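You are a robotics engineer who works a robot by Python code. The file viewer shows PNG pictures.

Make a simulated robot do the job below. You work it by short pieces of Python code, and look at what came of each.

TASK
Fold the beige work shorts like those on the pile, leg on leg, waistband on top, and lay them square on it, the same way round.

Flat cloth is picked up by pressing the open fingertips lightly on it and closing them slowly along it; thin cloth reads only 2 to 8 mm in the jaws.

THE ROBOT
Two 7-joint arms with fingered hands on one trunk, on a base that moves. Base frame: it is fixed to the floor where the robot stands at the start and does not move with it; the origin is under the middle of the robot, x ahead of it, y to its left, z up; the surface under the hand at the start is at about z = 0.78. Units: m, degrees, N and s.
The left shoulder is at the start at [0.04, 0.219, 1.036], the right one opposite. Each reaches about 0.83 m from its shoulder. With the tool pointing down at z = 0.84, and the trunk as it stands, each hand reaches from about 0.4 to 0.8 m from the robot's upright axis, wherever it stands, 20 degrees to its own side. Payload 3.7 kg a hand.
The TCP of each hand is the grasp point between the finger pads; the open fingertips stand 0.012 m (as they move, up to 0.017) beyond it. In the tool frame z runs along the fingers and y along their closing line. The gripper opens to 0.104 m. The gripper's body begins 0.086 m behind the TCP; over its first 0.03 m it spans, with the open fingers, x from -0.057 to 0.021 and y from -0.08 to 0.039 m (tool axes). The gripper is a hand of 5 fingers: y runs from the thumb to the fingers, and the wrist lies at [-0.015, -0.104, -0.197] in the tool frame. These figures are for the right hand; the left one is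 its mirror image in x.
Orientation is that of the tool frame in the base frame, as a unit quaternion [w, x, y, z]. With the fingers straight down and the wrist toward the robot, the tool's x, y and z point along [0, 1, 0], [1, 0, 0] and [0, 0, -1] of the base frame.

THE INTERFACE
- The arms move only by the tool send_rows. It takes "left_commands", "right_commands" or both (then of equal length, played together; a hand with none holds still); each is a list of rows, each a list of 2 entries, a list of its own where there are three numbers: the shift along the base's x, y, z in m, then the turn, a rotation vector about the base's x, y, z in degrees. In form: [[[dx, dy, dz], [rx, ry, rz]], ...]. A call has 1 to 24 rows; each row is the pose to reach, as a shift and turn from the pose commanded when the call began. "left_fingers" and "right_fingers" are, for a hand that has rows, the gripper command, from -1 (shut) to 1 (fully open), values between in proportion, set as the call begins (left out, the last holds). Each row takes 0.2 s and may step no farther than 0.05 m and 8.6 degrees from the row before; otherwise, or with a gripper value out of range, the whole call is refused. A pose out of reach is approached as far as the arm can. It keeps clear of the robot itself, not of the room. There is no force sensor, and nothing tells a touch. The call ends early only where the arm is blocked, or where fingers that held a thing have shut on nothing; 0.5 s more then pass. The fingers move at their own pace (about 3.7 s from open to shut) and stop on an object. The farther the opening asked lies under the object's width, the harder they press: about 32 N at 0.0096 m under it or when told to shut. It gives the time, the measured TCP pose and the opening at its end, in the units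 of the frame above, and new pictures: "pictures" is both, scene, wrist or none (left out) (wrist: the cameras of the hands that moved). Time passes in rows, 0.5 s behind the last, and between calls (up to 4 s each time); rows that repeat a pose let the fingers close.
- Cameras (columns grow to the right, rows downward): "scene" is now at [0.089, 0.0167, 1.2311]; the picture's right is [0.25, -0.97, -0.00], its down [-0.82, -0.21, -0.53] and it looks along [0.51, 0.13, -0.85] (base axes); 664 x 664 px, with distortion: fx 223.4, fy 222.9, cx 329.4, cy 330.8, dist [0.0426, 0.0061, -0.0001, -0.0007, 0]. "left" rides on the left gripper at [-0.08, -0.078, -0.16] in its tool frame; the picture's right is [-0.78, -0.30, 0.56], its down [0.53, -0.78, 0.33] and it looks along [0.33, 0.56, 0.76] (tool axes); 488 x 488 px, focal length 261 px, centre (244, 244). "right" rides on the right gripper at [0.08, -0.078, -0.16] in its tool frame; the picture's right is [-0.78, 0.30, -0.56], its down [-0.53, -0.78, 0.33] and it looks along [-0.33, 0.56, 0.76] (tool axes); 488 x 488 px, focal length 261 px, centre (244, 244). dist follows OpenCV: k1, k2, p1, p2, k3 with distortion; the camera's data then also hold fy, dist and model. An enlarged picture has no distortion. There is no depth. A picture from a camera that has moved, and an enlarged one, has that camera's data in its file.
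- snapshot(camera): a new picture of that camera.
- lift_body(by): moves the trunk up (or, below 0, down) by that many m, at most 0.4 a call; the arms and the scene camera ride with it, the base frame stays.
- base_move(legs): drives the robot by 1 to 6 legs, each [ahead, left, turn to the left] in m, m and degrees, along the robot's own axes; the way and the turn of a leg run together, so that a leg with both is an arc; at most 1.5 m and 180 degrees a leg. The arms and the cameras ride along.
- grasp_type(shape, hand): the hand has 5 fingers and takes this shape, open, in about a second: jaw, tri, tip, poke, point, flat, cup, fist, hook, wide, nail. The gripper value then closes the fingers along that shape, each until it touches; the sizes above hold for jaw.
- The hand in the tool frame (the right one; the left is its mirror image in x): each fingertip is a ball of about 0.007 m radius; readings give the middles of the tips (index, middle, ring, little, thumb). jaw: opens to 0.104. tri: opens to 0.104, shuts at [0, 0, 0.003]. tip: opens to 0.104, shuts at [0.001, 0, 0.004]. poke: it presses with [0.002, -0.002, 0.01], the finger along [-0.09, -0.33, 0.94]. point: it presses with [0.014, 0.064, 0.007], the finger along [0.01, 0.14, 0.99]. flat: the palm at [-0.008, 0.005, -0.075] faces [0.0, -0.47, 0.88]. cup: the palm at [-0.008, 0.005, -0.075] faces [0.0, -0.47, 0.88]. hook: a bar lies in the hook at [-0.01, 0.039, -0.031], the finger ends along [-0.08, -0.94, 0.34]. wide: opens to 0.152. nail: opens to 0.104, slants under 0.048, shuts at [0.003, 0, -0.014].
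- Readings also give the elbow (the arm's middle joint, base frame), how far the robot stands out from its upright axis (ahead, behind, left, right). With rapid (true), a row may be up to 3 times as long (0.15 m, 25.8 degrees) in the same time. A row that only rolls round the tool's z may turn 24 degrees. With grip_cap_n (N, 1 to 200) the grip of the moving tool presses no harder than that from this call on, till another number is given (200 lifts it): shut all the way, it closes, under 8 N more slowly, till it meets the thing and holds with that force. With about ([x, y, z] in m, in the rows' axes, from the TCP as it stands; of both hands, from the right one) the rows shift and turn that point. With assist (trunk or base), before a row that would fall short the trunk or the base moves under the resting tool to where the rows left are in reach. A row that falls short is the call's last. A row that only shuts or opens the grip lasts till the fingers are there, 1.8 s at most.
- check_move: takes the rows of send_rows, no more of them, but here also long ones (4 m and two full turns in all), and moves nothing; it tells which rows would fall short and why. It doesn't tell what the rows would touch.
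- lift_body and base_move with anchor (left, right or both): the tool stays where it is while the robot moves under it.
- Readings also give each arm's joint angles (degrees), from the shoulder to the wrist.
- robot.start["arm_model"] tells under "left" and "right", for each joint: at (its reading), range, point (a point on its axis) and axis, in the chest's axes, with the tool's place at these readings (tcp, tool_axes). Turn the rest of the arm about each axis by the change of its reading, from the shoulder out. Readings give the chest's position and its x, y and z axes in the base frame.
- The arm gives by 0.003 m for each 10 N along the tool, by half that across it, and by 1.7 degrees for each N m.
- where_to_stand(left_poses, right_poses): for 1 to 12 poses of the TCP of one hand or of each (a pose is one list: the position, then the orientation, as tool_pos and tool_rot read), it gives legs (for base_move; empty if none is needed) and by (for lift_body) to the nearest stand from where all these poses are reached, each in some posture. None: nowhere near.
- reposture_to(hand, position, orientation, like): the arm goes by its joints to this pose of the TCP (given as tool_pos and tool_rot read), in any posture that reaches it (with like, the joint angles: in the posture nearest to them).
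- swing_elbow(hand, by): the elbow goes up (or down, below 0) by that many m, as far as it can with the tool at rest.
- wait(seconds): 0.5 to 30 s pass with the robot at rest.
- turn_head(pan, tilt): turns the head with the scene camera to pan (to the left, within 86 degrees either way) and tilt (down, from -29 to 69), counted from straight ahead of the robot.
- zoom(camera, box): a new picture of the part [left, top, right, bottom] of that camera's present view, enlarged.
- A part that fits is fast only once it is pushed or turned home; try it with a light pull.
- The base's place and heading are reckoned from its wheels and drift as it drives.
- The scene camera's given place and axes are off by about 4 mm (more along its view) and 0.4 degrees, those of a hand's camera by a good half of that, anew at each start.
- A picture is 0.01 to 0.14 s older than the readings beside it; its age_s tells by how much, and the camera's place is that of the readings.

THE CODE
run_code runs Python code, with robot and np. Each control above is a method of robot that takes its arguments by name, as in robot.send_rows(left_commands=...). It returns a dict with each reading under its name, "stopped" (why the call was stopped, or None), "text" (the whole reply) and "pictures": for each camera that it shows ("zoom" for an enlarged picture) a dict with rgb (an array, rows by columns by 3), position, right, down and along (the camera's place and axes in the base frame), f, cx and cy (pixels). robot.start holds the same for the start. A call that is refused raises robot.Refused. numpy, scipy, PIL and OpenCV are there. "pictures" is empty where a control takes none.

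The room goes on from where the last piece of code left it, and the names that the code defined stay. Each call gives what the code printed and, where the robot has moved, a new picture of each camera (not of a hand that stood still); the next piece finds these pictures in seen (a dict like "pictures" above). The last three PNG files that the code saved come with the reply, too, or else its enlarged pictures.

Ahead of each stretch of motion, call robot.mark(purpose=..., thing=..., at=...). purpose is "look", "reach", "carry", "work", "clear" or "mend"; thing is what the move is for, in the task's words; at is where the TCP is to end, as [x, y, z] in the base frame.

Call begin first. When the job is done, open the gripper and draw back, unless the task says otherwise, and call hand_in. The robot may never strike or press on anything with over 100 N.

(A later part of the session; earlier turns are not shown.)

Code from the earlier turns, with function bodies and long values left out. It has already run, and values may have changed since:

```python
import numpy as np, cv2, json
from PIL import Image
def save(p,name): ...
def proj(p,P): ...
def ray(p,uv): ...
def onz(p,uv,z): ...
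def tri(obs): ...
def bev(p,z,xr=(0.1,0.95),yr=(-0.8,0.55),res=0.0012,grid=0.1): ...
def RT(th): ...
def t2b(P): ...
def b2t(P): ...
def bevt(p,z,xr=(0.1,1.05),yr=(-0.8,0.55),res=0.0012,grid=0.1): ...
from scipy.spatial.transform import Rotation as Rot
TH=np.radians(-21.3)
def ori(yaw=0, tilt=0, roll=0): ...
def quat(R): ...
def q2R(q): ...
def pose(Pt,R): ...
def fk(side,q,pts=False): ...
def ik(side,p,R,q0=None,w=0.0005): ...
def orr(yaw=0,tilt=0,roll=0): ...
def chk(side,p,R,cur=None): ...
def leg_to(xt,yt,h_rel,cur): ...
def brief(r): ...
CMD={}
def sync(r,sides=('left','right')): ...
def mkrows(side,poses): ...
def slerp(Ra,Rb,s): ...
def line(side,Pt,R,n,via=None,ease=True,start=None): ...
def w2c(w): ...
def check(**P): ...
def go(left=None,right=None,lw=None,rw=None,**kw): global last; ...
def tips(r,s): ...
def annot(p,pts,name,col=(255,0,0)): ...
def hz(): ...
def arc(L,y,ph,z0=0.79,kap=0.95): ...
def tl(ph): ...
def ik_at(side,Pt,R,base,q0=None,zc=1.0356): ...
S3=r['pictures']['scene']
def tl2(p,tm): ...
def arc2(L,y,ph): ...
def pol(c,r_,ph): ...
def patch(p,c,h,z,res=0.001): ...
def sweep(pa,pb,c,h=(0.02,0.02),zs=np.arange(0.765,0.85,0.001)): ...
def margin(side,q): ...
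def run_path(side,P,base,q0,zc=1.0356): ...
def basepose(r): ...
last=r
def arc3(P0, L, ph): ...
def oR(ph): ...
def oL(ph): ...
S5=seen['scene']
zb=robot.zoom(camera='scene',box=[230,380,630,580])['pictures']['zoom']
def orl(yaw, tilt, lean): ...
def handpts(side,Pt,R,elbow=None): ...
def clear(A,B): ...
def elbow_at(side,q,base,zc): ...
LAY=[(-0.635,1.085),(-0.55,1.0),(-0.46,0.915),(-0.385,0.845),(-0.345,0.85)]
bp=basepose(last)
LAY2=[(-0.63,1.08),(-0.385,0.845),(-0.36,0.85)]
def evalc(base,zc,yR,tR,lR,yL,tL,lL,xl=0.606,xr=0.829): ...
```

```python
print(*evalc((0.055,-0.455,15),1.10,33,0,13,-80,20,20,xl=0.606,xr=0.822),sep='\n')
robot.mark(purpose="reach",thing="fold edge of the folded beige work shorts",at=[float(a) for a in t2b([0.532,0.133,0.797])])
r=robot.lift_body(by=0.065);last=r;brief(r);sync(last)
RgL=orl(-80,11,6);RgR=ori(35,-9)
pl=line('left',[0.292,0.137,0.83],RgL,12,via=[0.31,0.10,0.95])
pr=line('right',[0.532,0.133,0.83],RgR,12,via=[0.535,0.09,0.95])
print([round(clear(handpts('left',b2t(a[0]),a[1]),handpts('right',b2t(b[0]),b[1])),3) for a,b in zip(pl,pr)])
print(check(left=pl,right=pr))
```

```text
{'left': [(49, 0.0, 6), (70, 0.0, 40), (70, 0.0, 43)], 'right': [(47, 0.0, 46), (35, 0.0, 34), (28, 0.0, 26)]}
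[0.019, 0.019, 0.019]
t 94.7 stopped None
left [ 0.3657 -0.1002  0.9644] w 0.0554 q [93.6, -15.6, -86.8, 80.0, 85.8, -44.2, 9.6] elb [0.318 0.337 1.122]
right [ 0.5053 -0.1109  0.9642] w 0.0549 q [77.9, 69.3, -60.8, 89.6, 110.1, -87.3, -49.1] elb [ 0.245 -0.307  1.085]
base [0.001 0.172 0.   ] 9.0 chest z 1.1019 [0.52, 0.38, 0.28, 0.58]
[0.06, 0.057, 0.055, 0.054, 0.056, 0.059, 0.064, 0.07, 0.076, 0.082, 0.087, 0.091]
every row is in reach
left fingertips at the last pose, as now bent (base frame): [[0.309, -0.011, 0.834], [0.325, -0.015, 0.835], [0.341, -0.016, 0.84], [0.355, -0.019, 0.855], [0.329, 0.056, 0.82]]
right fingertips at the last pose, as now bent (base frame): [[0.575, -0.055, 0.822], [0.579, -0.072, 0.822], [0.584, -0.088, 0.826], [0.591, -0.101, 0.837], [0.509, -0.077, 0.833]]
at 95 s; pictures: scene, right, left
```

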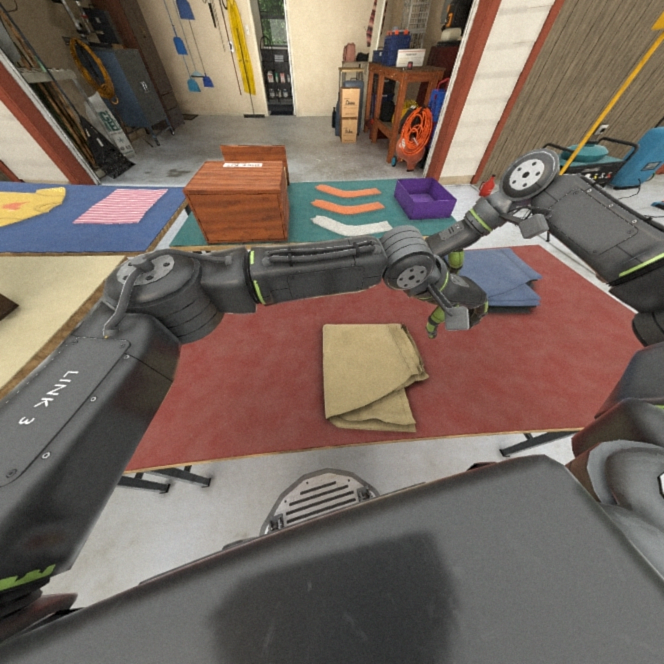

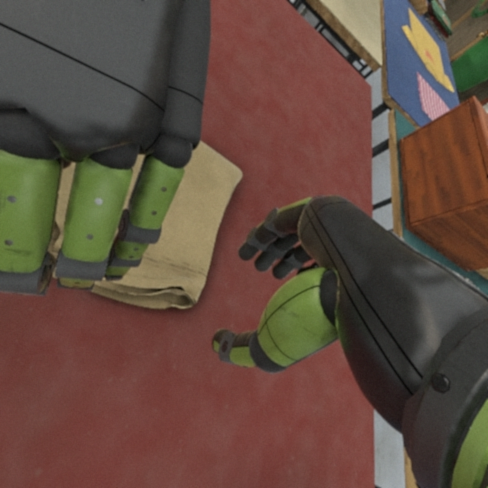

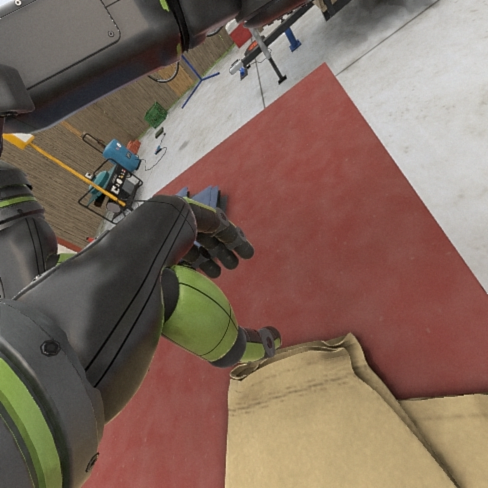

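```python
r=go(left=pl,right=pr,lw=0.05,rw=0.05,pictures='both')
L11=r['pictures']['left'];R11=r['pictures']['right']
print(tips(last,'left').round(4));print(tips(last,'right').round(4))
zl,zr=hz()
Image.fromarray(np.hstack([bevt(L11,0.79,xr=(0.2,0.42),yr=(0.0,0.24),res=0.0005,grid=0.05),bevt(R11,0.795,xr=(0.4,0.62),yr=(0.0,0.24),res=0.0005,grid=0.05)])).save('b2.png')
```

```text
t 97.6 stopped None
  left [0.2912 0.1374 0.8305] err mm [-0.8  0.4  0.5] deg [-0.4 -0.2  0.3] w 0.0496 q [77.6, 28.7, -100.5, 129.8, 46.8, -39.0, 24.3]
     tips [[-0.0057, 0.0322, 0.0039], [0.0114, 0.0319, 0.0036], [0.0269, 0.0334, 0.0017], [0.0432, 0.0342, -0.0123], [-0.0001, -0.033, 0.0028]]
  right [0.5316 0.1343 0.8308] err mm [-0.4  1.3  0.8] deg [-0.2 -0.1  0.3] w 0.0498 q [73.6, 39.0, -78.5, 99.3, 61.8, -69.6, 34.8]
     tips [[0.0064, 0.0323, 0.0031], [-0.0105, 0.032, 0.0042], [-0.0279, 0.0318, 0.0002], [-0.0429, 0.0341, -0.0114], [0.0003, -0.0332, 0.0026]]
[[0.2911 0.1045 0.833 ]
 [0.3078 0.1079 0.8351]
 [0.3229 0.1096 0.8389]
 [0.337  0.1145 0.8543]
 [0.2864 0.1686 0.8207]]
[[0.5536 0.1576 0.8227]
 [0.563  0.1436 0.8217]
 [0.5734 0.1296 0.8257]
 [0.5853 0.1197 0.8369]
 [0.5043 0.1154 0.8334]]
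at 98 s; pictures: scene, right, left, hz.png, b2.png
```

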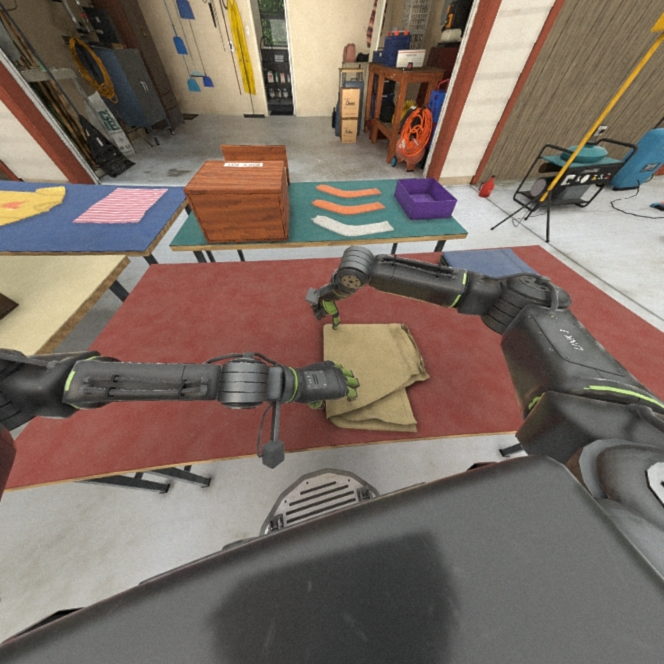

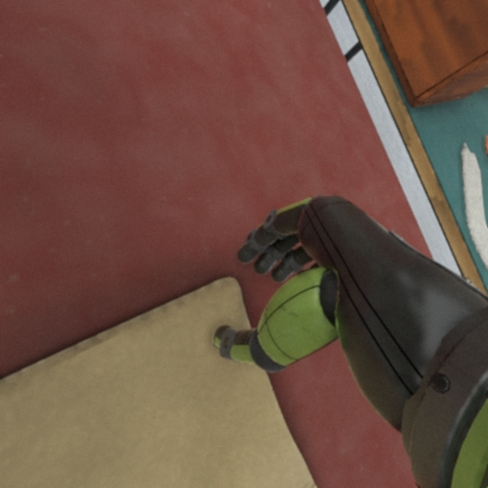

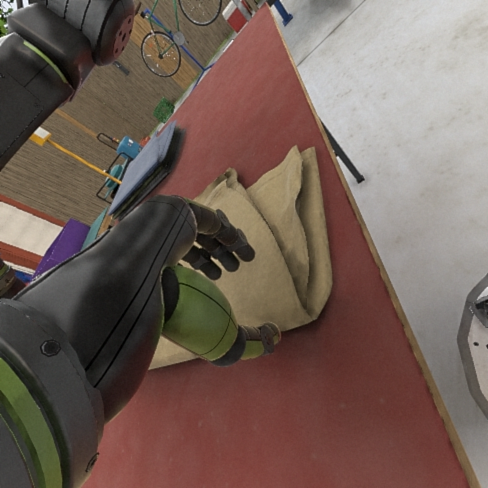

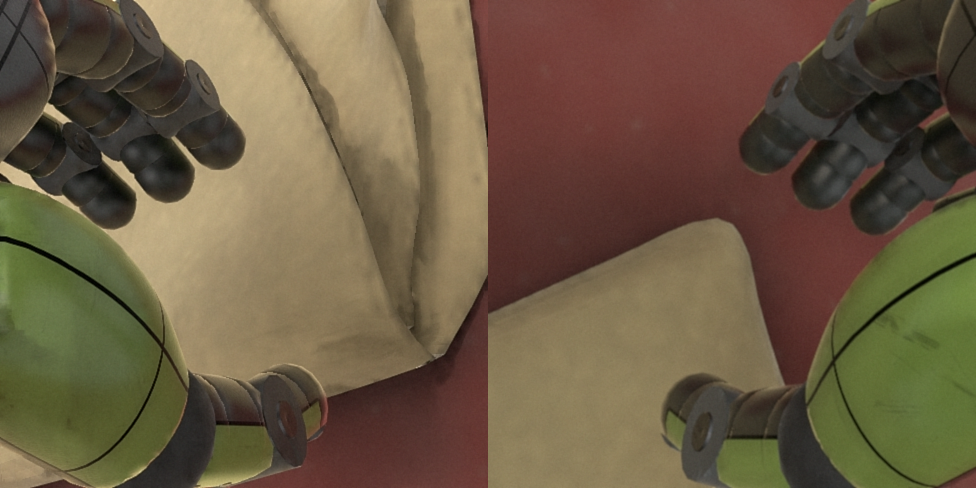

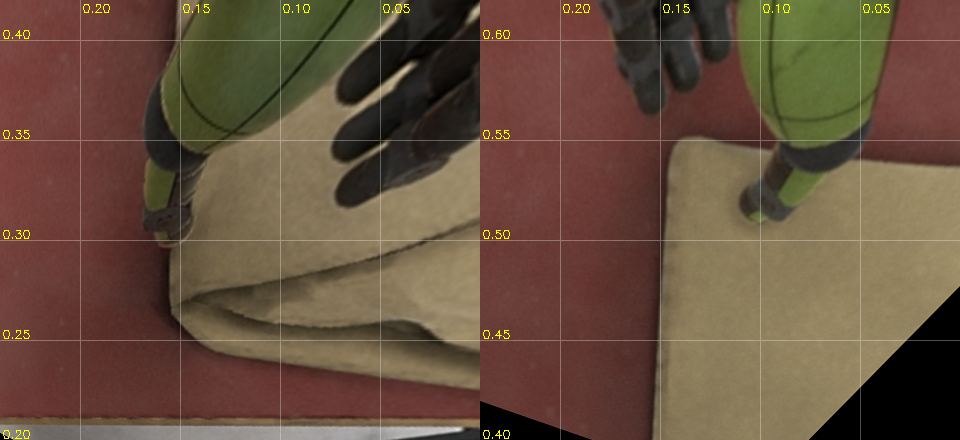

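```python
pl=line('left',[0.292,0.134,0.7935],RgL,4)
pr=line('right',[0.5285,0.1305,0.7925],RgR,4)
r=go(left=pl,right=pr,pictures='wrist')
print(tips(last,'left').round(4));print(tips(last,'right').round(4))
zl,zr=hz()
```

```text
t 98.9 stopped None
  left [0.2903 0.1345 0.7986] err mm [-1.7  0.5  5.1] deg [-0.2 -0.2  0.2] w 0.0496 q [72.8, 27.9, -102.2, 126.7, 42.1, -37.7, 23.1]
     tips [[-0.0057, 0.0322, 0.0039], [0.0114, 0.0319, 0.0036], [0.0269, 0.0334, 0.0017], [0.0432, 0.0342, -0.0123], [0.0002, -0.0334, 0.0027]]
  right [0.5279 0.1323 0.7947] err mm [-0.6  1.8  2.2] deg [-0.1 -0.2  0.3] w 0.0496 q [69.6, 39.1, -79.8, 98.4, 58.1, -65.9, 35.0]
     tips [[0.0064, 0.0323, 0.0031], [-0.0105, 0.032, 0.0042], [-0.0279, 0.0318, 0.0002], [-0.0429, 0.0341, -0.0114], [0.0003, -0.0332, 0.0026]]
[[0.2901 0.1017 0.801 ]
 [0.3068 0.1051 0.803 ]
 [0.3219 0.1067 0.8068]
 [0.336  0.1115 0.8223]
 [0.2857 0.1663 0.789 ]]
[[0.5499 0.1557 0.7866]
 [0.5593 0.1416 0.7857]
 [0.5697 0.1277 0.7897]
 [0.5816 0.1178 0.8009]
 [0.5006 0.1134 0.7972]]
at 99 s; pictures: scene, right, left, hz.png
```

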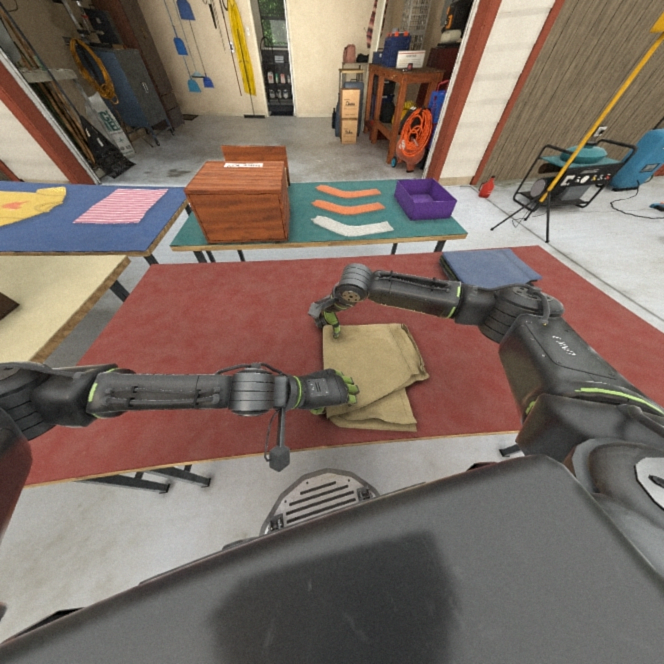

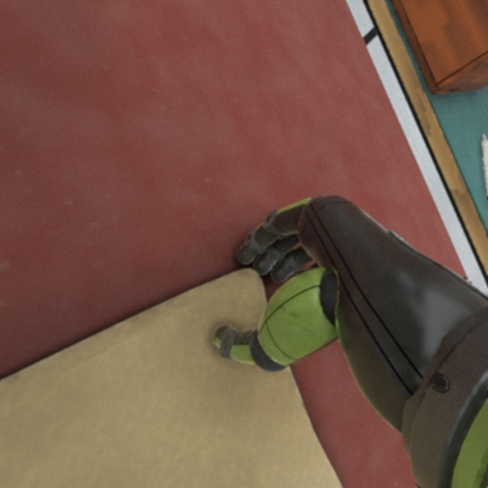

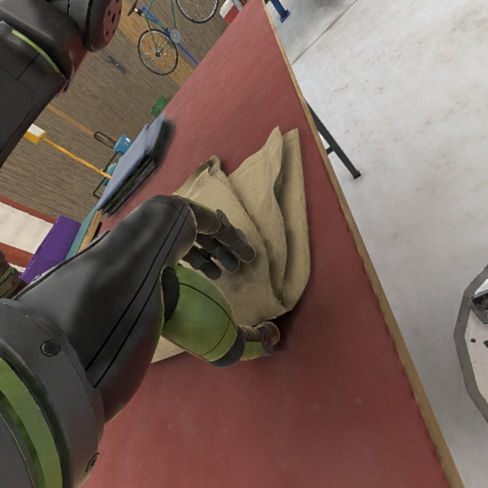

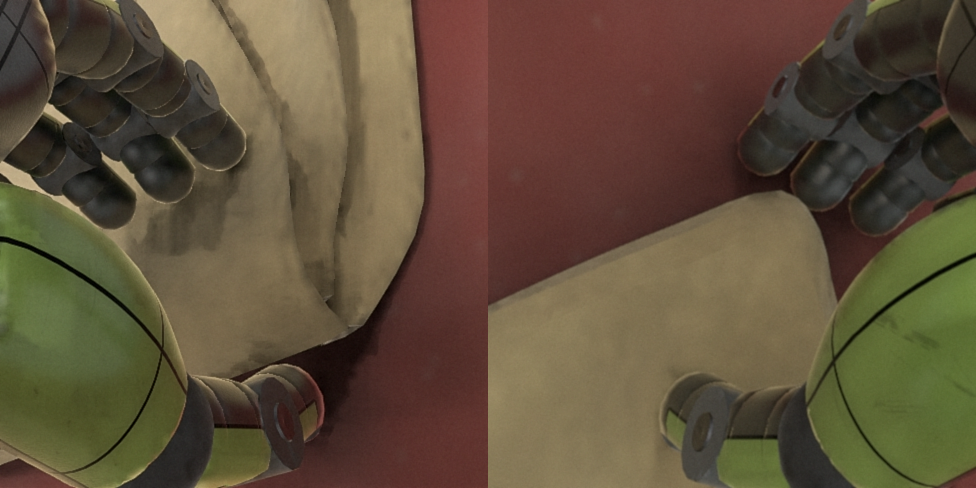

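```python
pl=line('left',[0.292+0.003,0.134-0.018,0.7955],RgL,8,ease=False);pl+=[pl[-1]]*3
pr=line('right',[0.5285-0.0148,0.1305-0.0103,0.7935],RgR,8,ease=False);pr+=[pr[-1]]*3
r=go(left=pl,right=pr,lw=0,rw=0,pictures='wrist')
zl,zr=hz()
```

```text
t 101.6 stopped None
  left [0.2942 0.1148 0.8003] err mm [-0.8 -1.2  4.8] deg [-0.6 -0.4  0.1] w 0.0011 q [72.1, 24.4, -101.1, 124.6, 41.7, -38.8, 24.1]
     tips [[-0.0062, 0.0025, 0.0044], [0.0114, 0.0018, 0.0037], [0.0283, 0.0016, 0.0012], [0.0433, 0.0028, -0.012], [0.0025, -0.017, 0.0007]]
  right [0.5128 0.1206 0.7961] err mm [-0.9  0.4  2.6] deg [-0.2 -0.1  0.3] w 0.0031 q [68.9, 41.8, -79.6, 102.8, 57.5, -66.7, 36.6]
     tips [[0.0056, 0.0009, 0.0029], [-0.0103, 0.0011, 0.0042], [-0.0281, -0.0012, 0.001], [-0.0425, 0.0022, -0.0121], [0.0024, -0.0193, 0.0026]]
at 102 s; pictures: scene, right, left, hz.png
```

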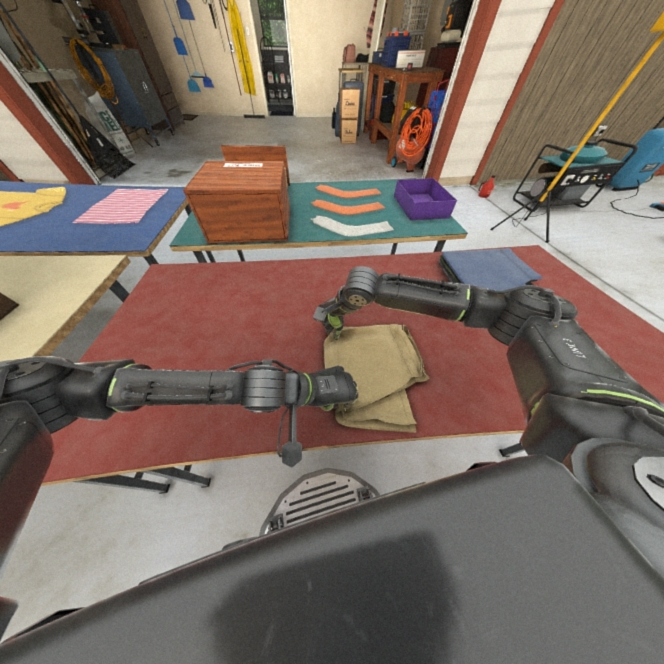

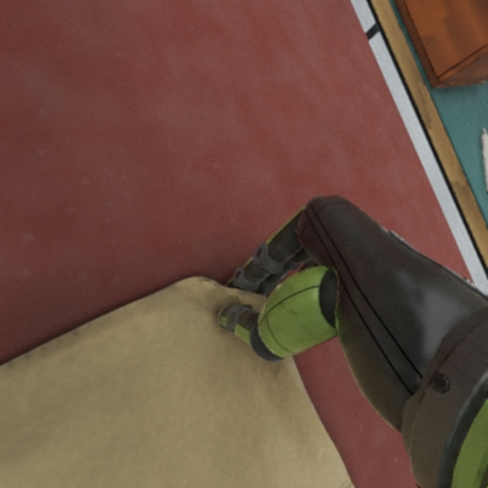

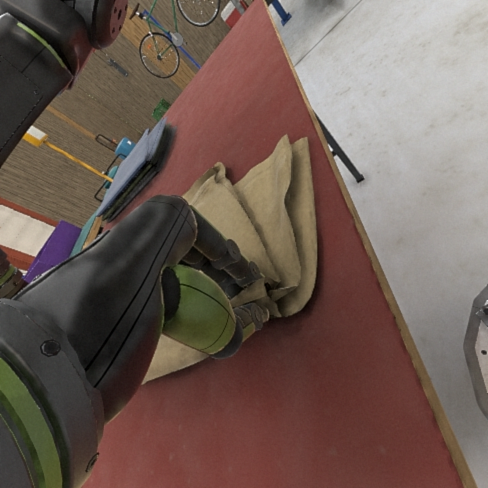

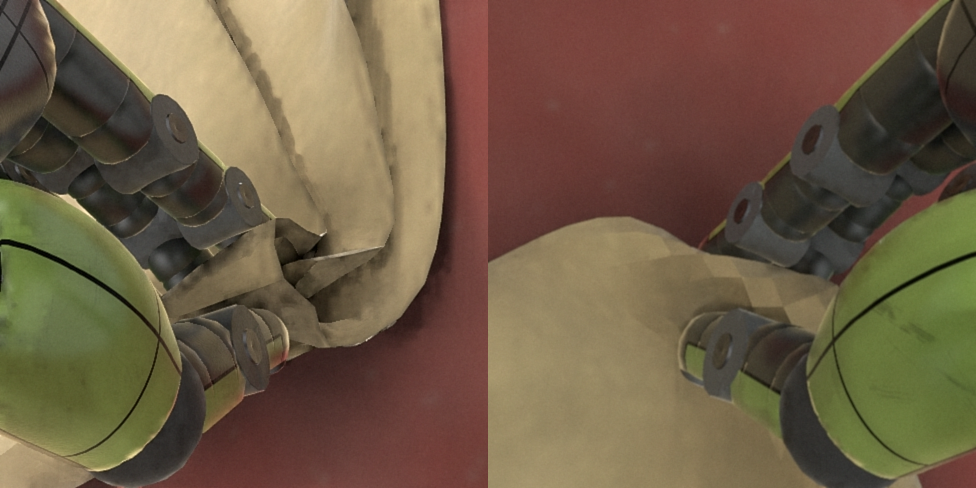

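```python
robot.mark(purpose="carry",thing="folded beige work shorts onto the pile",at=[float(a) for a in t2b([0.825,-0.375,0.845])])
pl=line('left',[0.293,0.065,0.895],orl(-80,12,8),7,via=[0.295,0.108,0.84])
pr=line('right',[0.512,0.068,0.90],orl(35,-6,3),7,via=[0.513,0.112,0.84])
r=go(left=pl,right=pr,pictures='both')
zl,zr=hz()
z=robot.zoom(camera='scene',box=[260,250,480,470])['pictures']['zoom'];save(z,'z.png')
```

```text
t 103.8 stopped None
  left [0.2926 0.0646 0.8957] err mm [-0.4 -0.4  0.7] deg [-0.2 -0.1  0.4] w 0.0 q [82.7, 14.2, -92.0, 126.2, 50.7, -48.6, 31.7]
     tips [[-0.0113, 0.0004, 0.0045], [0.0116, 0.0024, 0.0052], [0.0283, 0.0016, 0.0012], [0.0433, 0.0028, -0.012], [0.0022, -0.0181, 0.0029]]
  right [0.5113 0.0683 0.9008] err mm [-0.7  0.3  0.8] deg [ 0.2 -0.1  0. ] w 0.0 q [77.7, 53.9, -73.7, 113.7, 66.1, -71.1, 33.6]
     tips [[0.0057, 0.0002, 0.0044], [-0.0109, 0.0003, 0.0039], [-0.0281, -0.0012, 0.001], [-0.0425, 0.0022, -0.0121], [0.0019, -0.0177, 0.0028]]
at 104 s; pictures: scene, right, left, hz.png, z.png
```

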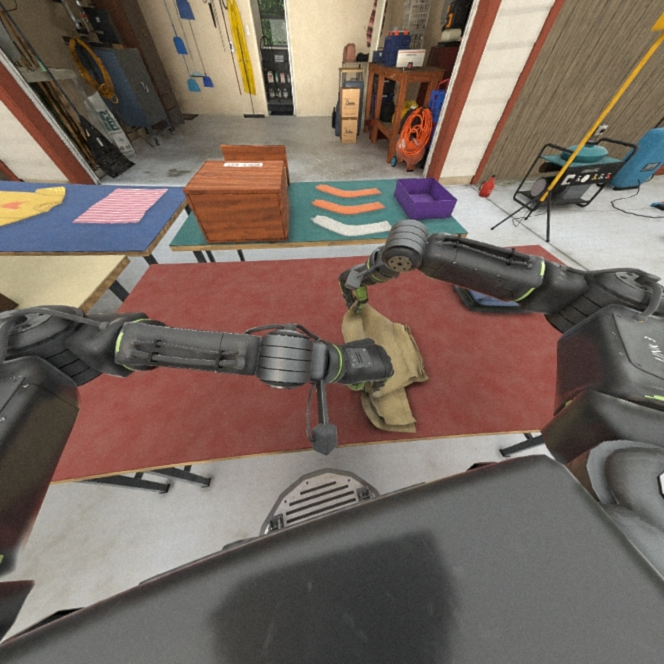

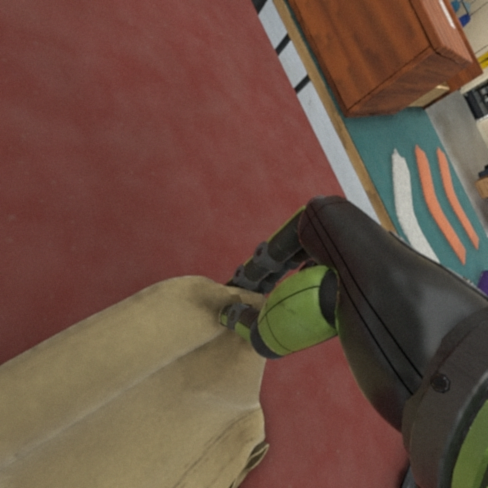

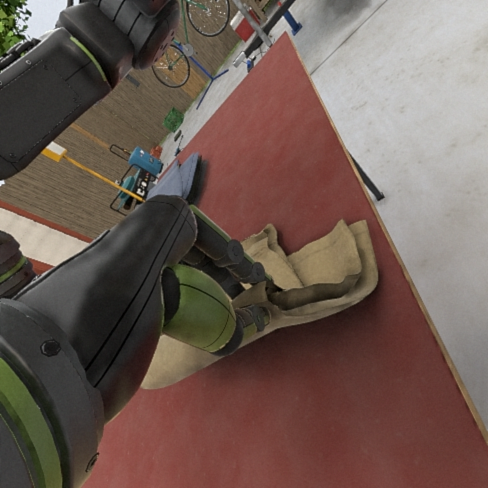

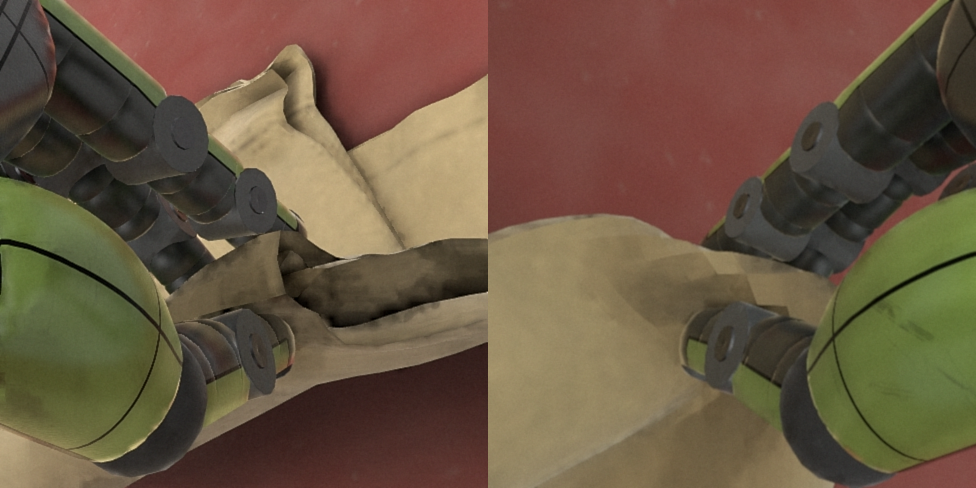

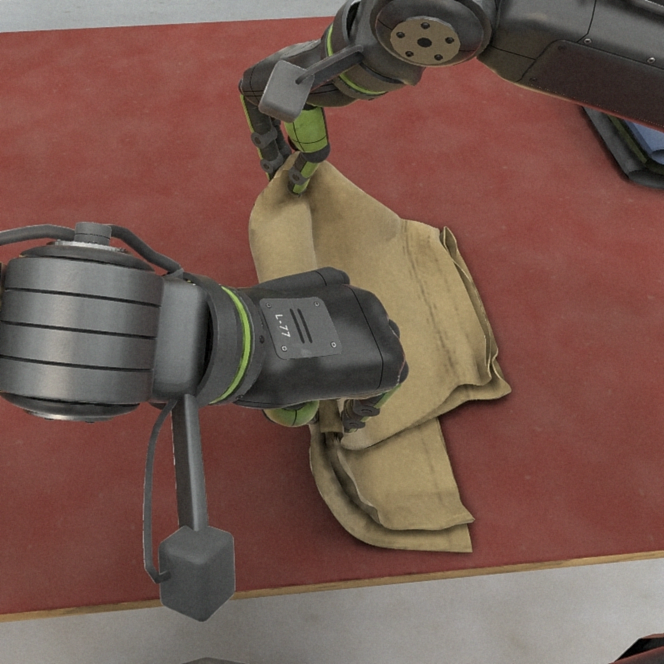

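```python
BT=(0.055,-0.455,15)
def rel(Pt,R,frm,to):
    # same robot-relative pose: given at base 'frm', returned at base 'to' (table coords)
    A=RT(np.radians(to[2]-frm[2]));p=A@(np.array(Pt)-np.array([frm[0],frm[1],0]))+np.array([to[0],to[1],0])
    return p,RT(TH)@A@RT(TH).T@R
bp=basepose(last)
cl,RcL=rel([0.606,-0.625,1.085],orl(-80,20,20),BT,bp);cr,RcR=rel([0.826,-0.622,1.095],orl(35,0,13),BT,bp)
print(cl,cr)
pl=line('left',[0.295,0.0,1.05],orl(-81,16,12),8,via=[0.293,0.03,0.96])
pr=line('right',[0.514,0.0,1.058],orl(34,-3,7),8,via=[0.512,0.033,0.965])
pl2=line('left',cl,RcL,10,start=pl[-1],via=[0.32,-0.02,1.09]);pr2=line('right',cr,RcR,10,start=pr[-1],via=[0.54,-0.025,1.10])
print([round(clear(handpts('left',b2t(a[0]),a[1]),handpts('right',b2t(b[0]),b[1])),3) for a,b in zip(pl+pl2,pr+pr2)])
print([round(float(np.linalg.norm(a[0]-b[0])),3) for a,b in zip(pl+pl2,pr+pr2)])
print(check(left=pl+pl2,right=pr+pr2))
```

```text
[ 0.53169925 -0.05456789  1.085     ] [ 0.75080765 -0.07458059  1.095     ]
[0.06, 0.058, 0.056, 0.053, 0.05, 0.048, 0.046, 0.045, 0.044, 0.042, 0.04, 0.038, 0.036, 0.034, 0.032, 0.03, 0.028, 0.027]
[0.219, 0.219, 0.219, 0.219, 0.219, 0.219, 0.219, 0.219, 0.219, 0.219, 0.22, 0.22, 0.22, 0.22, 0.22, 0.22, 0.22, 0.22]
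every row is in reach
left fingertips at the last pose, as now bent (base frame): [[0.466, -0.243, 1.078], [0.486, -0.251, 1.086], [0.5, -0.253, 1.095], [0.511, -0.251, 1.111], [0.485, -0.231, 1.077]]
right fingertips at the last pose, as now bent (base frame): [[0.673, -0.336, 1.091], [0.675, -0.353, 1.093], [0.675, -0.369, 1.098], [0.677, -0.382, 1.114], [0.655, -0.343, 1.089]]
at 104 s; pictures: scene
```

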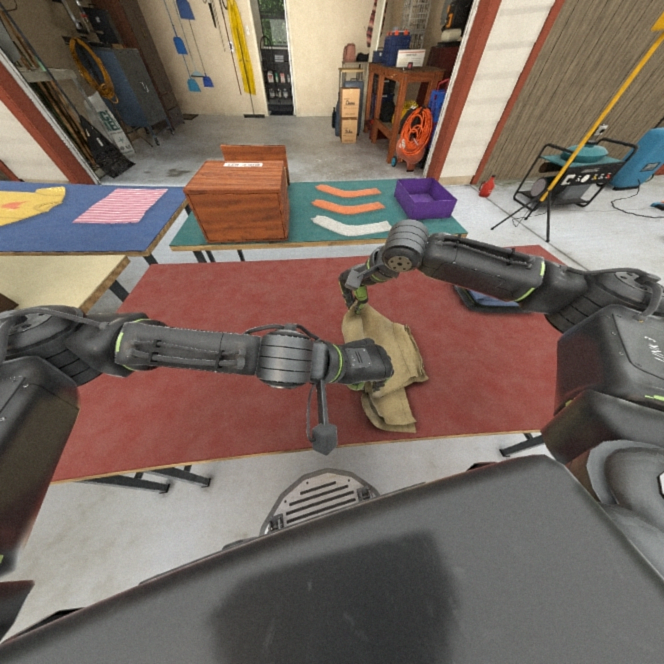

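```python
def bez(side,ctrl,R,n):
    p0,R0_=CMD[side];C=[p0]+[t2b(c) for c in ctrl];out=[]
    for i in range(1,n+1):
        s=i/n;s=0.4*s+0.6*(3*s*s-2*s**3)
        P=list(C)
        while len(P)>1: P=[(1-s)*a+s*b for a,b in zip(P[:-1],P[1:])]
        out.append((P[0],slerp(R0_,R,s)))
    return out
pl=bez('left',[[0.293,0.0,1.04],[0.30,-0.025,1.095],cl],RcL,18)
pr=bez('right',[[0.512,0.002,1.048],[0.519,-0.03,1.105],cr],RcR,18)
print(check(left=pl,right=pr))
r=go(left=pl,right=pr,pictures='both')
zl,zr=hz()
z=robot.zoom(camera='scene',box=[290,130,530,370])['pictures']['zoom'];save(z,'z.png')
```

```text
every row is in reach
left fingertips at the last pose, as now bent (base frame): [[0.466, -0.243, 1.078], [0.486, -0.251, 1.086], [0.5, -0.253, 1.095], [0.511, -0.251, 1.111], [0.485, -0.231, 1.077]]
right fingertips at the last pose, as now bent (base frame): [[0.673, -0.336, 1.091], [0.675, -0.353, 1.093], [0.675, -0.369, 1.098], [0.677, -0.382, 1.114], [0.655, -0.343, 1.089]]
t 108.0 stopped None
  left [ 0.5328 -0.0558  1.085 ] err mm [ 1.1 -1.2  0. ] deg [-0.3  0.1  0.1] w 0.0 q [101.7, -12.4, -82.6, 53.7, 118.8, -40.9, -47.0]
     tips [[-0.0068, 0.0016, 0.0049], [0.0122, 0.0016, 0.0052], [0.0283, 0.0016, 0.0012], [0.0433, 0.0028, -0.012], [0.0005, -0.017, 0.0014]]
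  right [ 0.7518 -0.074   1.0954] err mm [1.  0.6 0.4] deg [-0.1 -0.3  0.1] w 0.0 q [97.9, 37.1, -62.6, 44.8, 76.8, -68.7, -18.1]
     tips [[0.0057, 0.0002, 0.0044], [-0.0111, 0.0005, 0.005], [-0.0281, -0.0012, 0.001], [-0.0425, 0.0022, -0.0121], [0.0004, -0.0171, 0.0033]]
at 109 s; pictures: scene, right, left, hz.png, z.png
```

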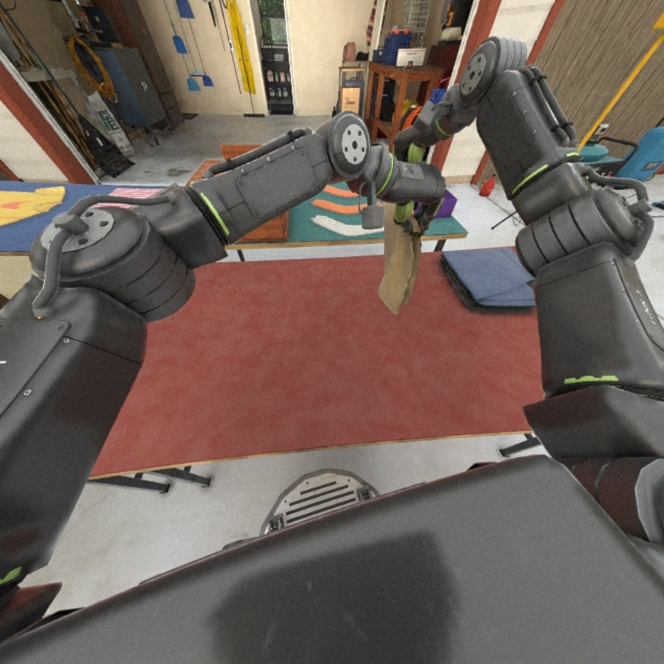

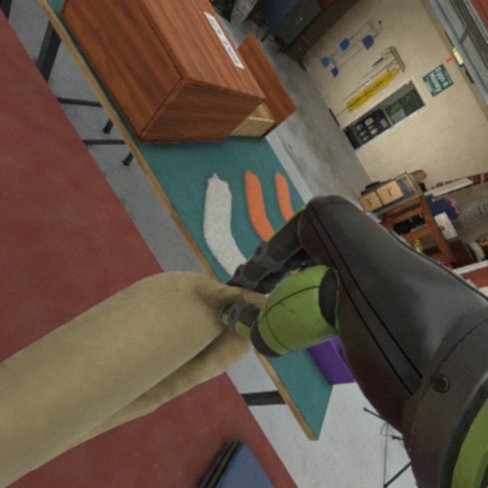

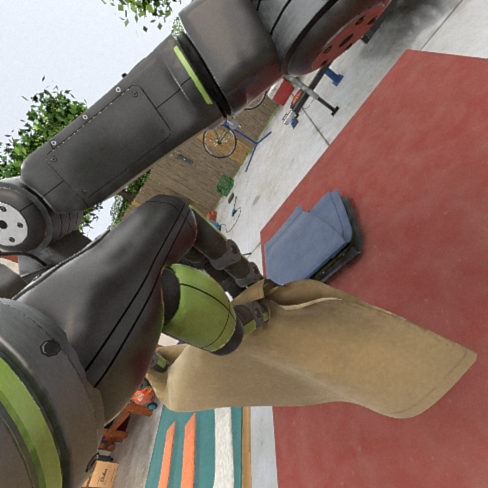

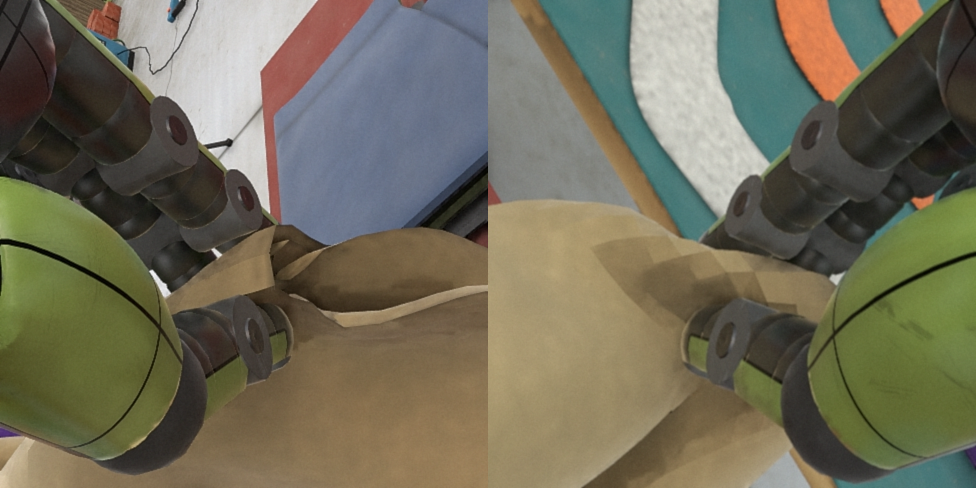

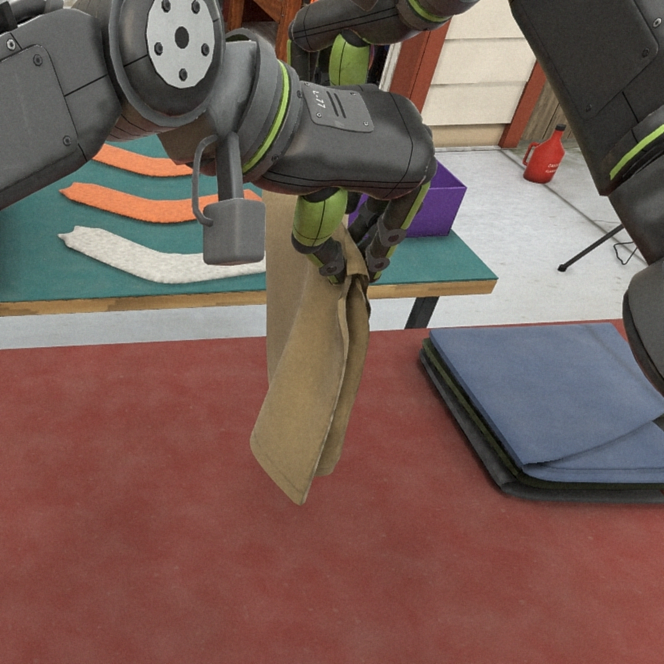

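```python
L12=r['pictures']['left'];S6=r['pictures']['scene'];Z6=z
X,e=tri([(z,(303,505)),(L12,(477,355))]);print('leg corner',b2t(X).round(3),e)
for pt in ([0.61,-0.06,0.85],[0.78,-0.08,0.85],[0.61,-0.06,0.82],[0.78,-0.08,0.82],[0.75,-0.08,0.92]):
    print(pt,proj(z,t2b(pt)).round(0),proj(L12,t2b(pt)).round(0))
zp=robot.zoom(camera='left',box=[245,175,375,305])['pictures']['zoom'];save(zp,'z1.png');ZP2=zp
zq=robot.zoom(camera='scene',box=[425,225,545,345])['pictures']['zoom'];ZQ=zq
Image.fromarray(np.hstack([bevt(zq,0.822,xr=(0.48,0.92),yr=(-0.68,-0.27),res=0.0008,grid=0.05),bevt(zp,0.822,xr=(0.48,0.92),yr=(-0.68,-0.27),res=0.0008,grid=0.05)])).save('b2.png')
zz=robot.zoom(camera='scene',box=[355,235,445,325])['pictures']['zoom'];save(zz,'z2.png')
```

```text
leg corner [ 0.483 -0.039  0.896] [0.001, 0.001]
[0.61, -0.06, 0.85] [[279. 449.]] [[380. 393.]]
[0.78, -0.08, 0.85] [[260. 358.]] [[290. 417.]]
[0.61, -0.06, 0.82] [[273. 470.]] [[396. 398.]]
[0.78, -0.08, 0.82] [[256. 379.]] [[305. 420.]]
[0.75, -0.08, 0.92] [[277. 319.]] [[265. 402.]]
at 109 s; pictures: z1.png, b2.png, z2.png
```

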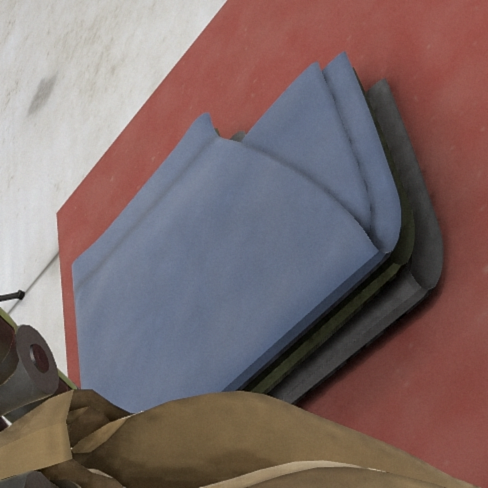

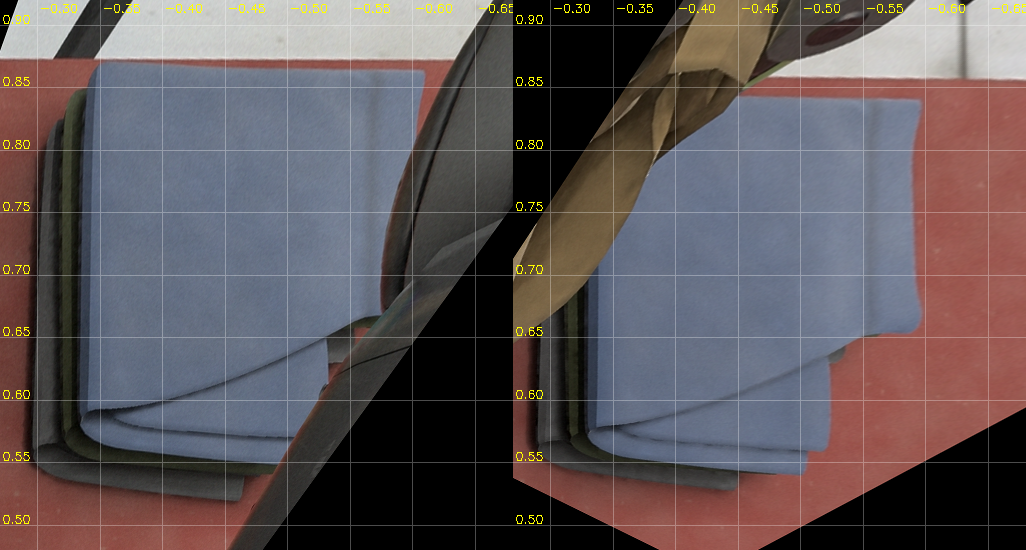

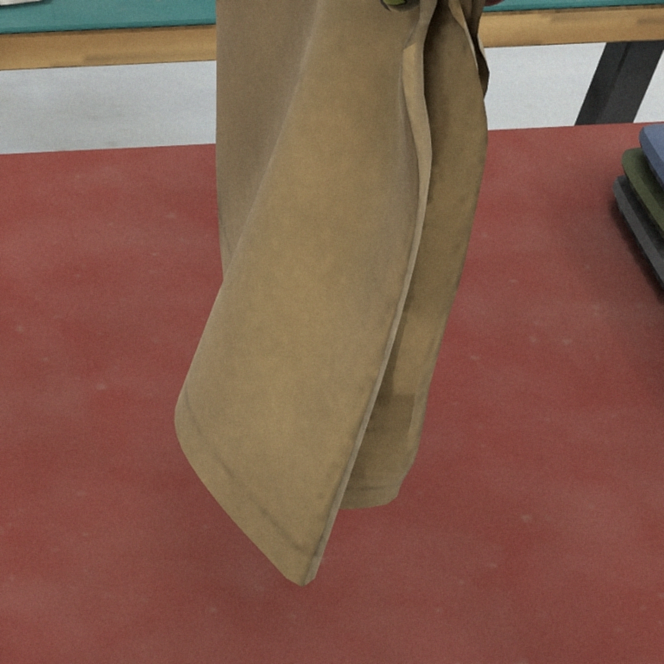

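```python
pl=line('left',cl+[0,0,0.03],RcL,3);pr=line('right',cr+[0,0,0.03],RcR,3)
print(check(left=pl,right=pr))
r=go(left=pl,right=pr)
lg=leg_to(0.052,-0.455,15,last);print(lg)
r=robot.base_move(legs=[lg]);last=r;brief(r);sync(last)
S7=r['pictures']['scene']
Image.fromarray(bevt(S7,0.822,xr=(0.15,1.0),yr=(-0.9,-0.1),res=0.001)).save('b1.png')
```

```text
every row is in reach
left fingertips at the last pose, as now bent (base frame): [[0.469, -0.246, 1.111], [0.485, -0.251, 1.116], [0.5, -0.253, 1.125], [0.511, -0.251, 1.141], [0.483, -0.232, 1.108]]
right fingertips at the last pose, as now bent (base frame): [[0.674, -0.336, 1.122], [0.676, -0.353, 1.123], [0.675, -0.369, 1.128], [0.677, -0.382, 1.144], [0.656, -0.343, 1.12]]
t 110.4 stopped None
  left [ 0.5322 -0.0554  1.1151] err mm [ 0.5 -0.8  0.1] deg [-0.2  0.1 -0. ] w 0.0 q [106.3, -13.4, -83.9, 50.2, 124.8, -42.6, -48.7]
     tips [[-0.0057, 0.0015, 0.0038], [0.0132, 0.0006, 0.0051], [0.0283, 0.0016, 0.0012], [0.0433, 0.0028, -0.012], [0.002, -0.0186, 0.0027]]
  right [ 0.7516 -0.0742  1.1258] err mm [0.8 0.3 0.8] deg [-0.2 -0.4  0. ] w 0.0 q [102.1, 34.1, -62.3, 38.7, 76.7, -71.1, -20.7]
     tips [[0.0066, 0.0024, 0.0041], [-0.0111, 0.0005, 0.005], [-0.0281, -0.0012, 0.001], [-0.0425, 0.0022, -0.0121], [0.0004, -0.0171, 0.0033]]
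[-0.08100894377953227, -0.6241797588555542, 6.000000000000001]
t 114.5 stopped None
left [ 0.6018 -0.6252  1.1158] w 0.0 q [106.3, -13.2, -83.9, 50.5, 124.7, -42.5, -48.6] elb [ 0.339 -0.247  1.19 ]
right [ 0.8214 -0.6227  1.1265] w 0.0 q [102.1, 34.1, -62.3, 39.0, 76.6, -71.1, -20.5] elb [ 0.441 -0.747  1.168]
base [ 0.052 -0.453  0.   ] 14.4 chest z 1.1013 [0.74, 0.38, 0.28, 0.46]
at 115 s; pictures: scene, right, left, b1.png
```

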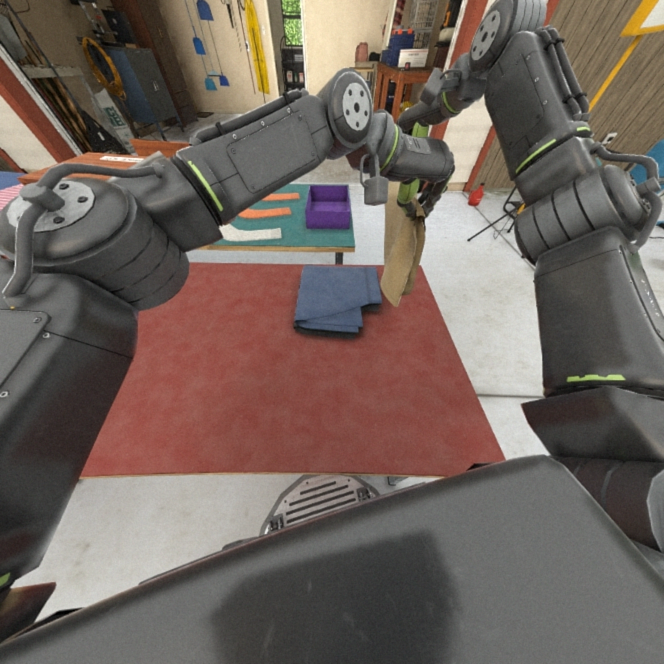

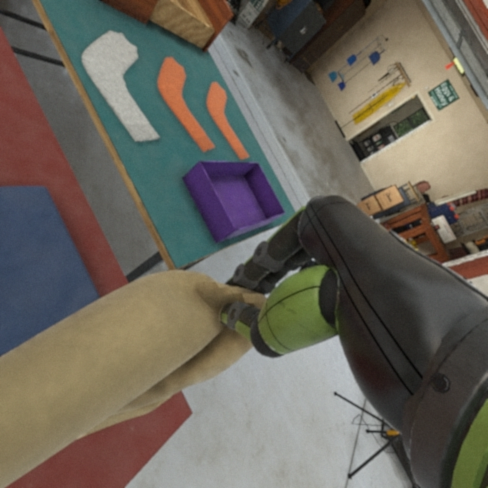

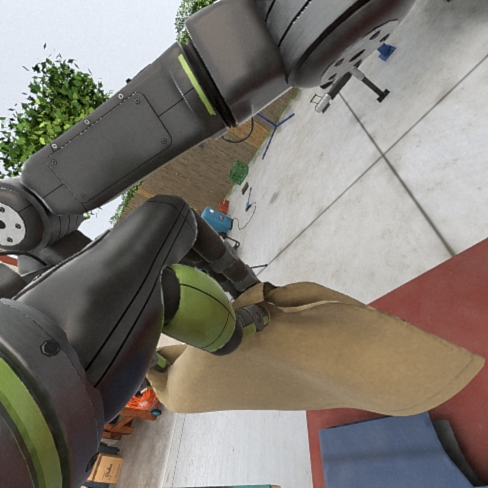

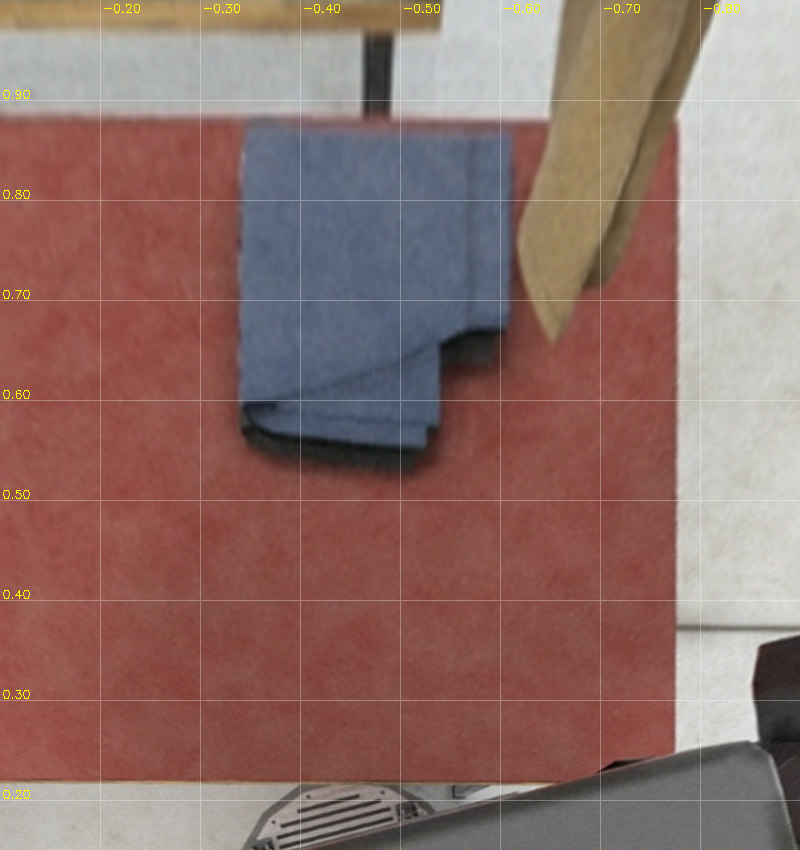

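```python
L13=seen['left'];R13=seen['right']
ZQ2=robot.zoom(camera='scene',box=[280,215,430,365])['pictures']['zoom'];save(ZQ2,'z1.png')
zl=robot.zoom(camera='left',box=[300,330,488,488])['pictures']['zoom']
zr=robot.zoom(camera='right',box=[0,150,160,310])['pictures']['zoom']
Image.fromarray(np.hstack([zl['rgb'],zr['rgb']])).save('hz.png')
Image.fromarray(np.hstack([bevt(p,0.824,xr=(0.52,0.92),yr=(-0.66,-0.30),res=0.0009,grid=0.05) for p in (ZQ2,L13,R13)])).save('b2.png')
```

```text
at 119 s; pictures: z1.png, hz.png, b2.png
```

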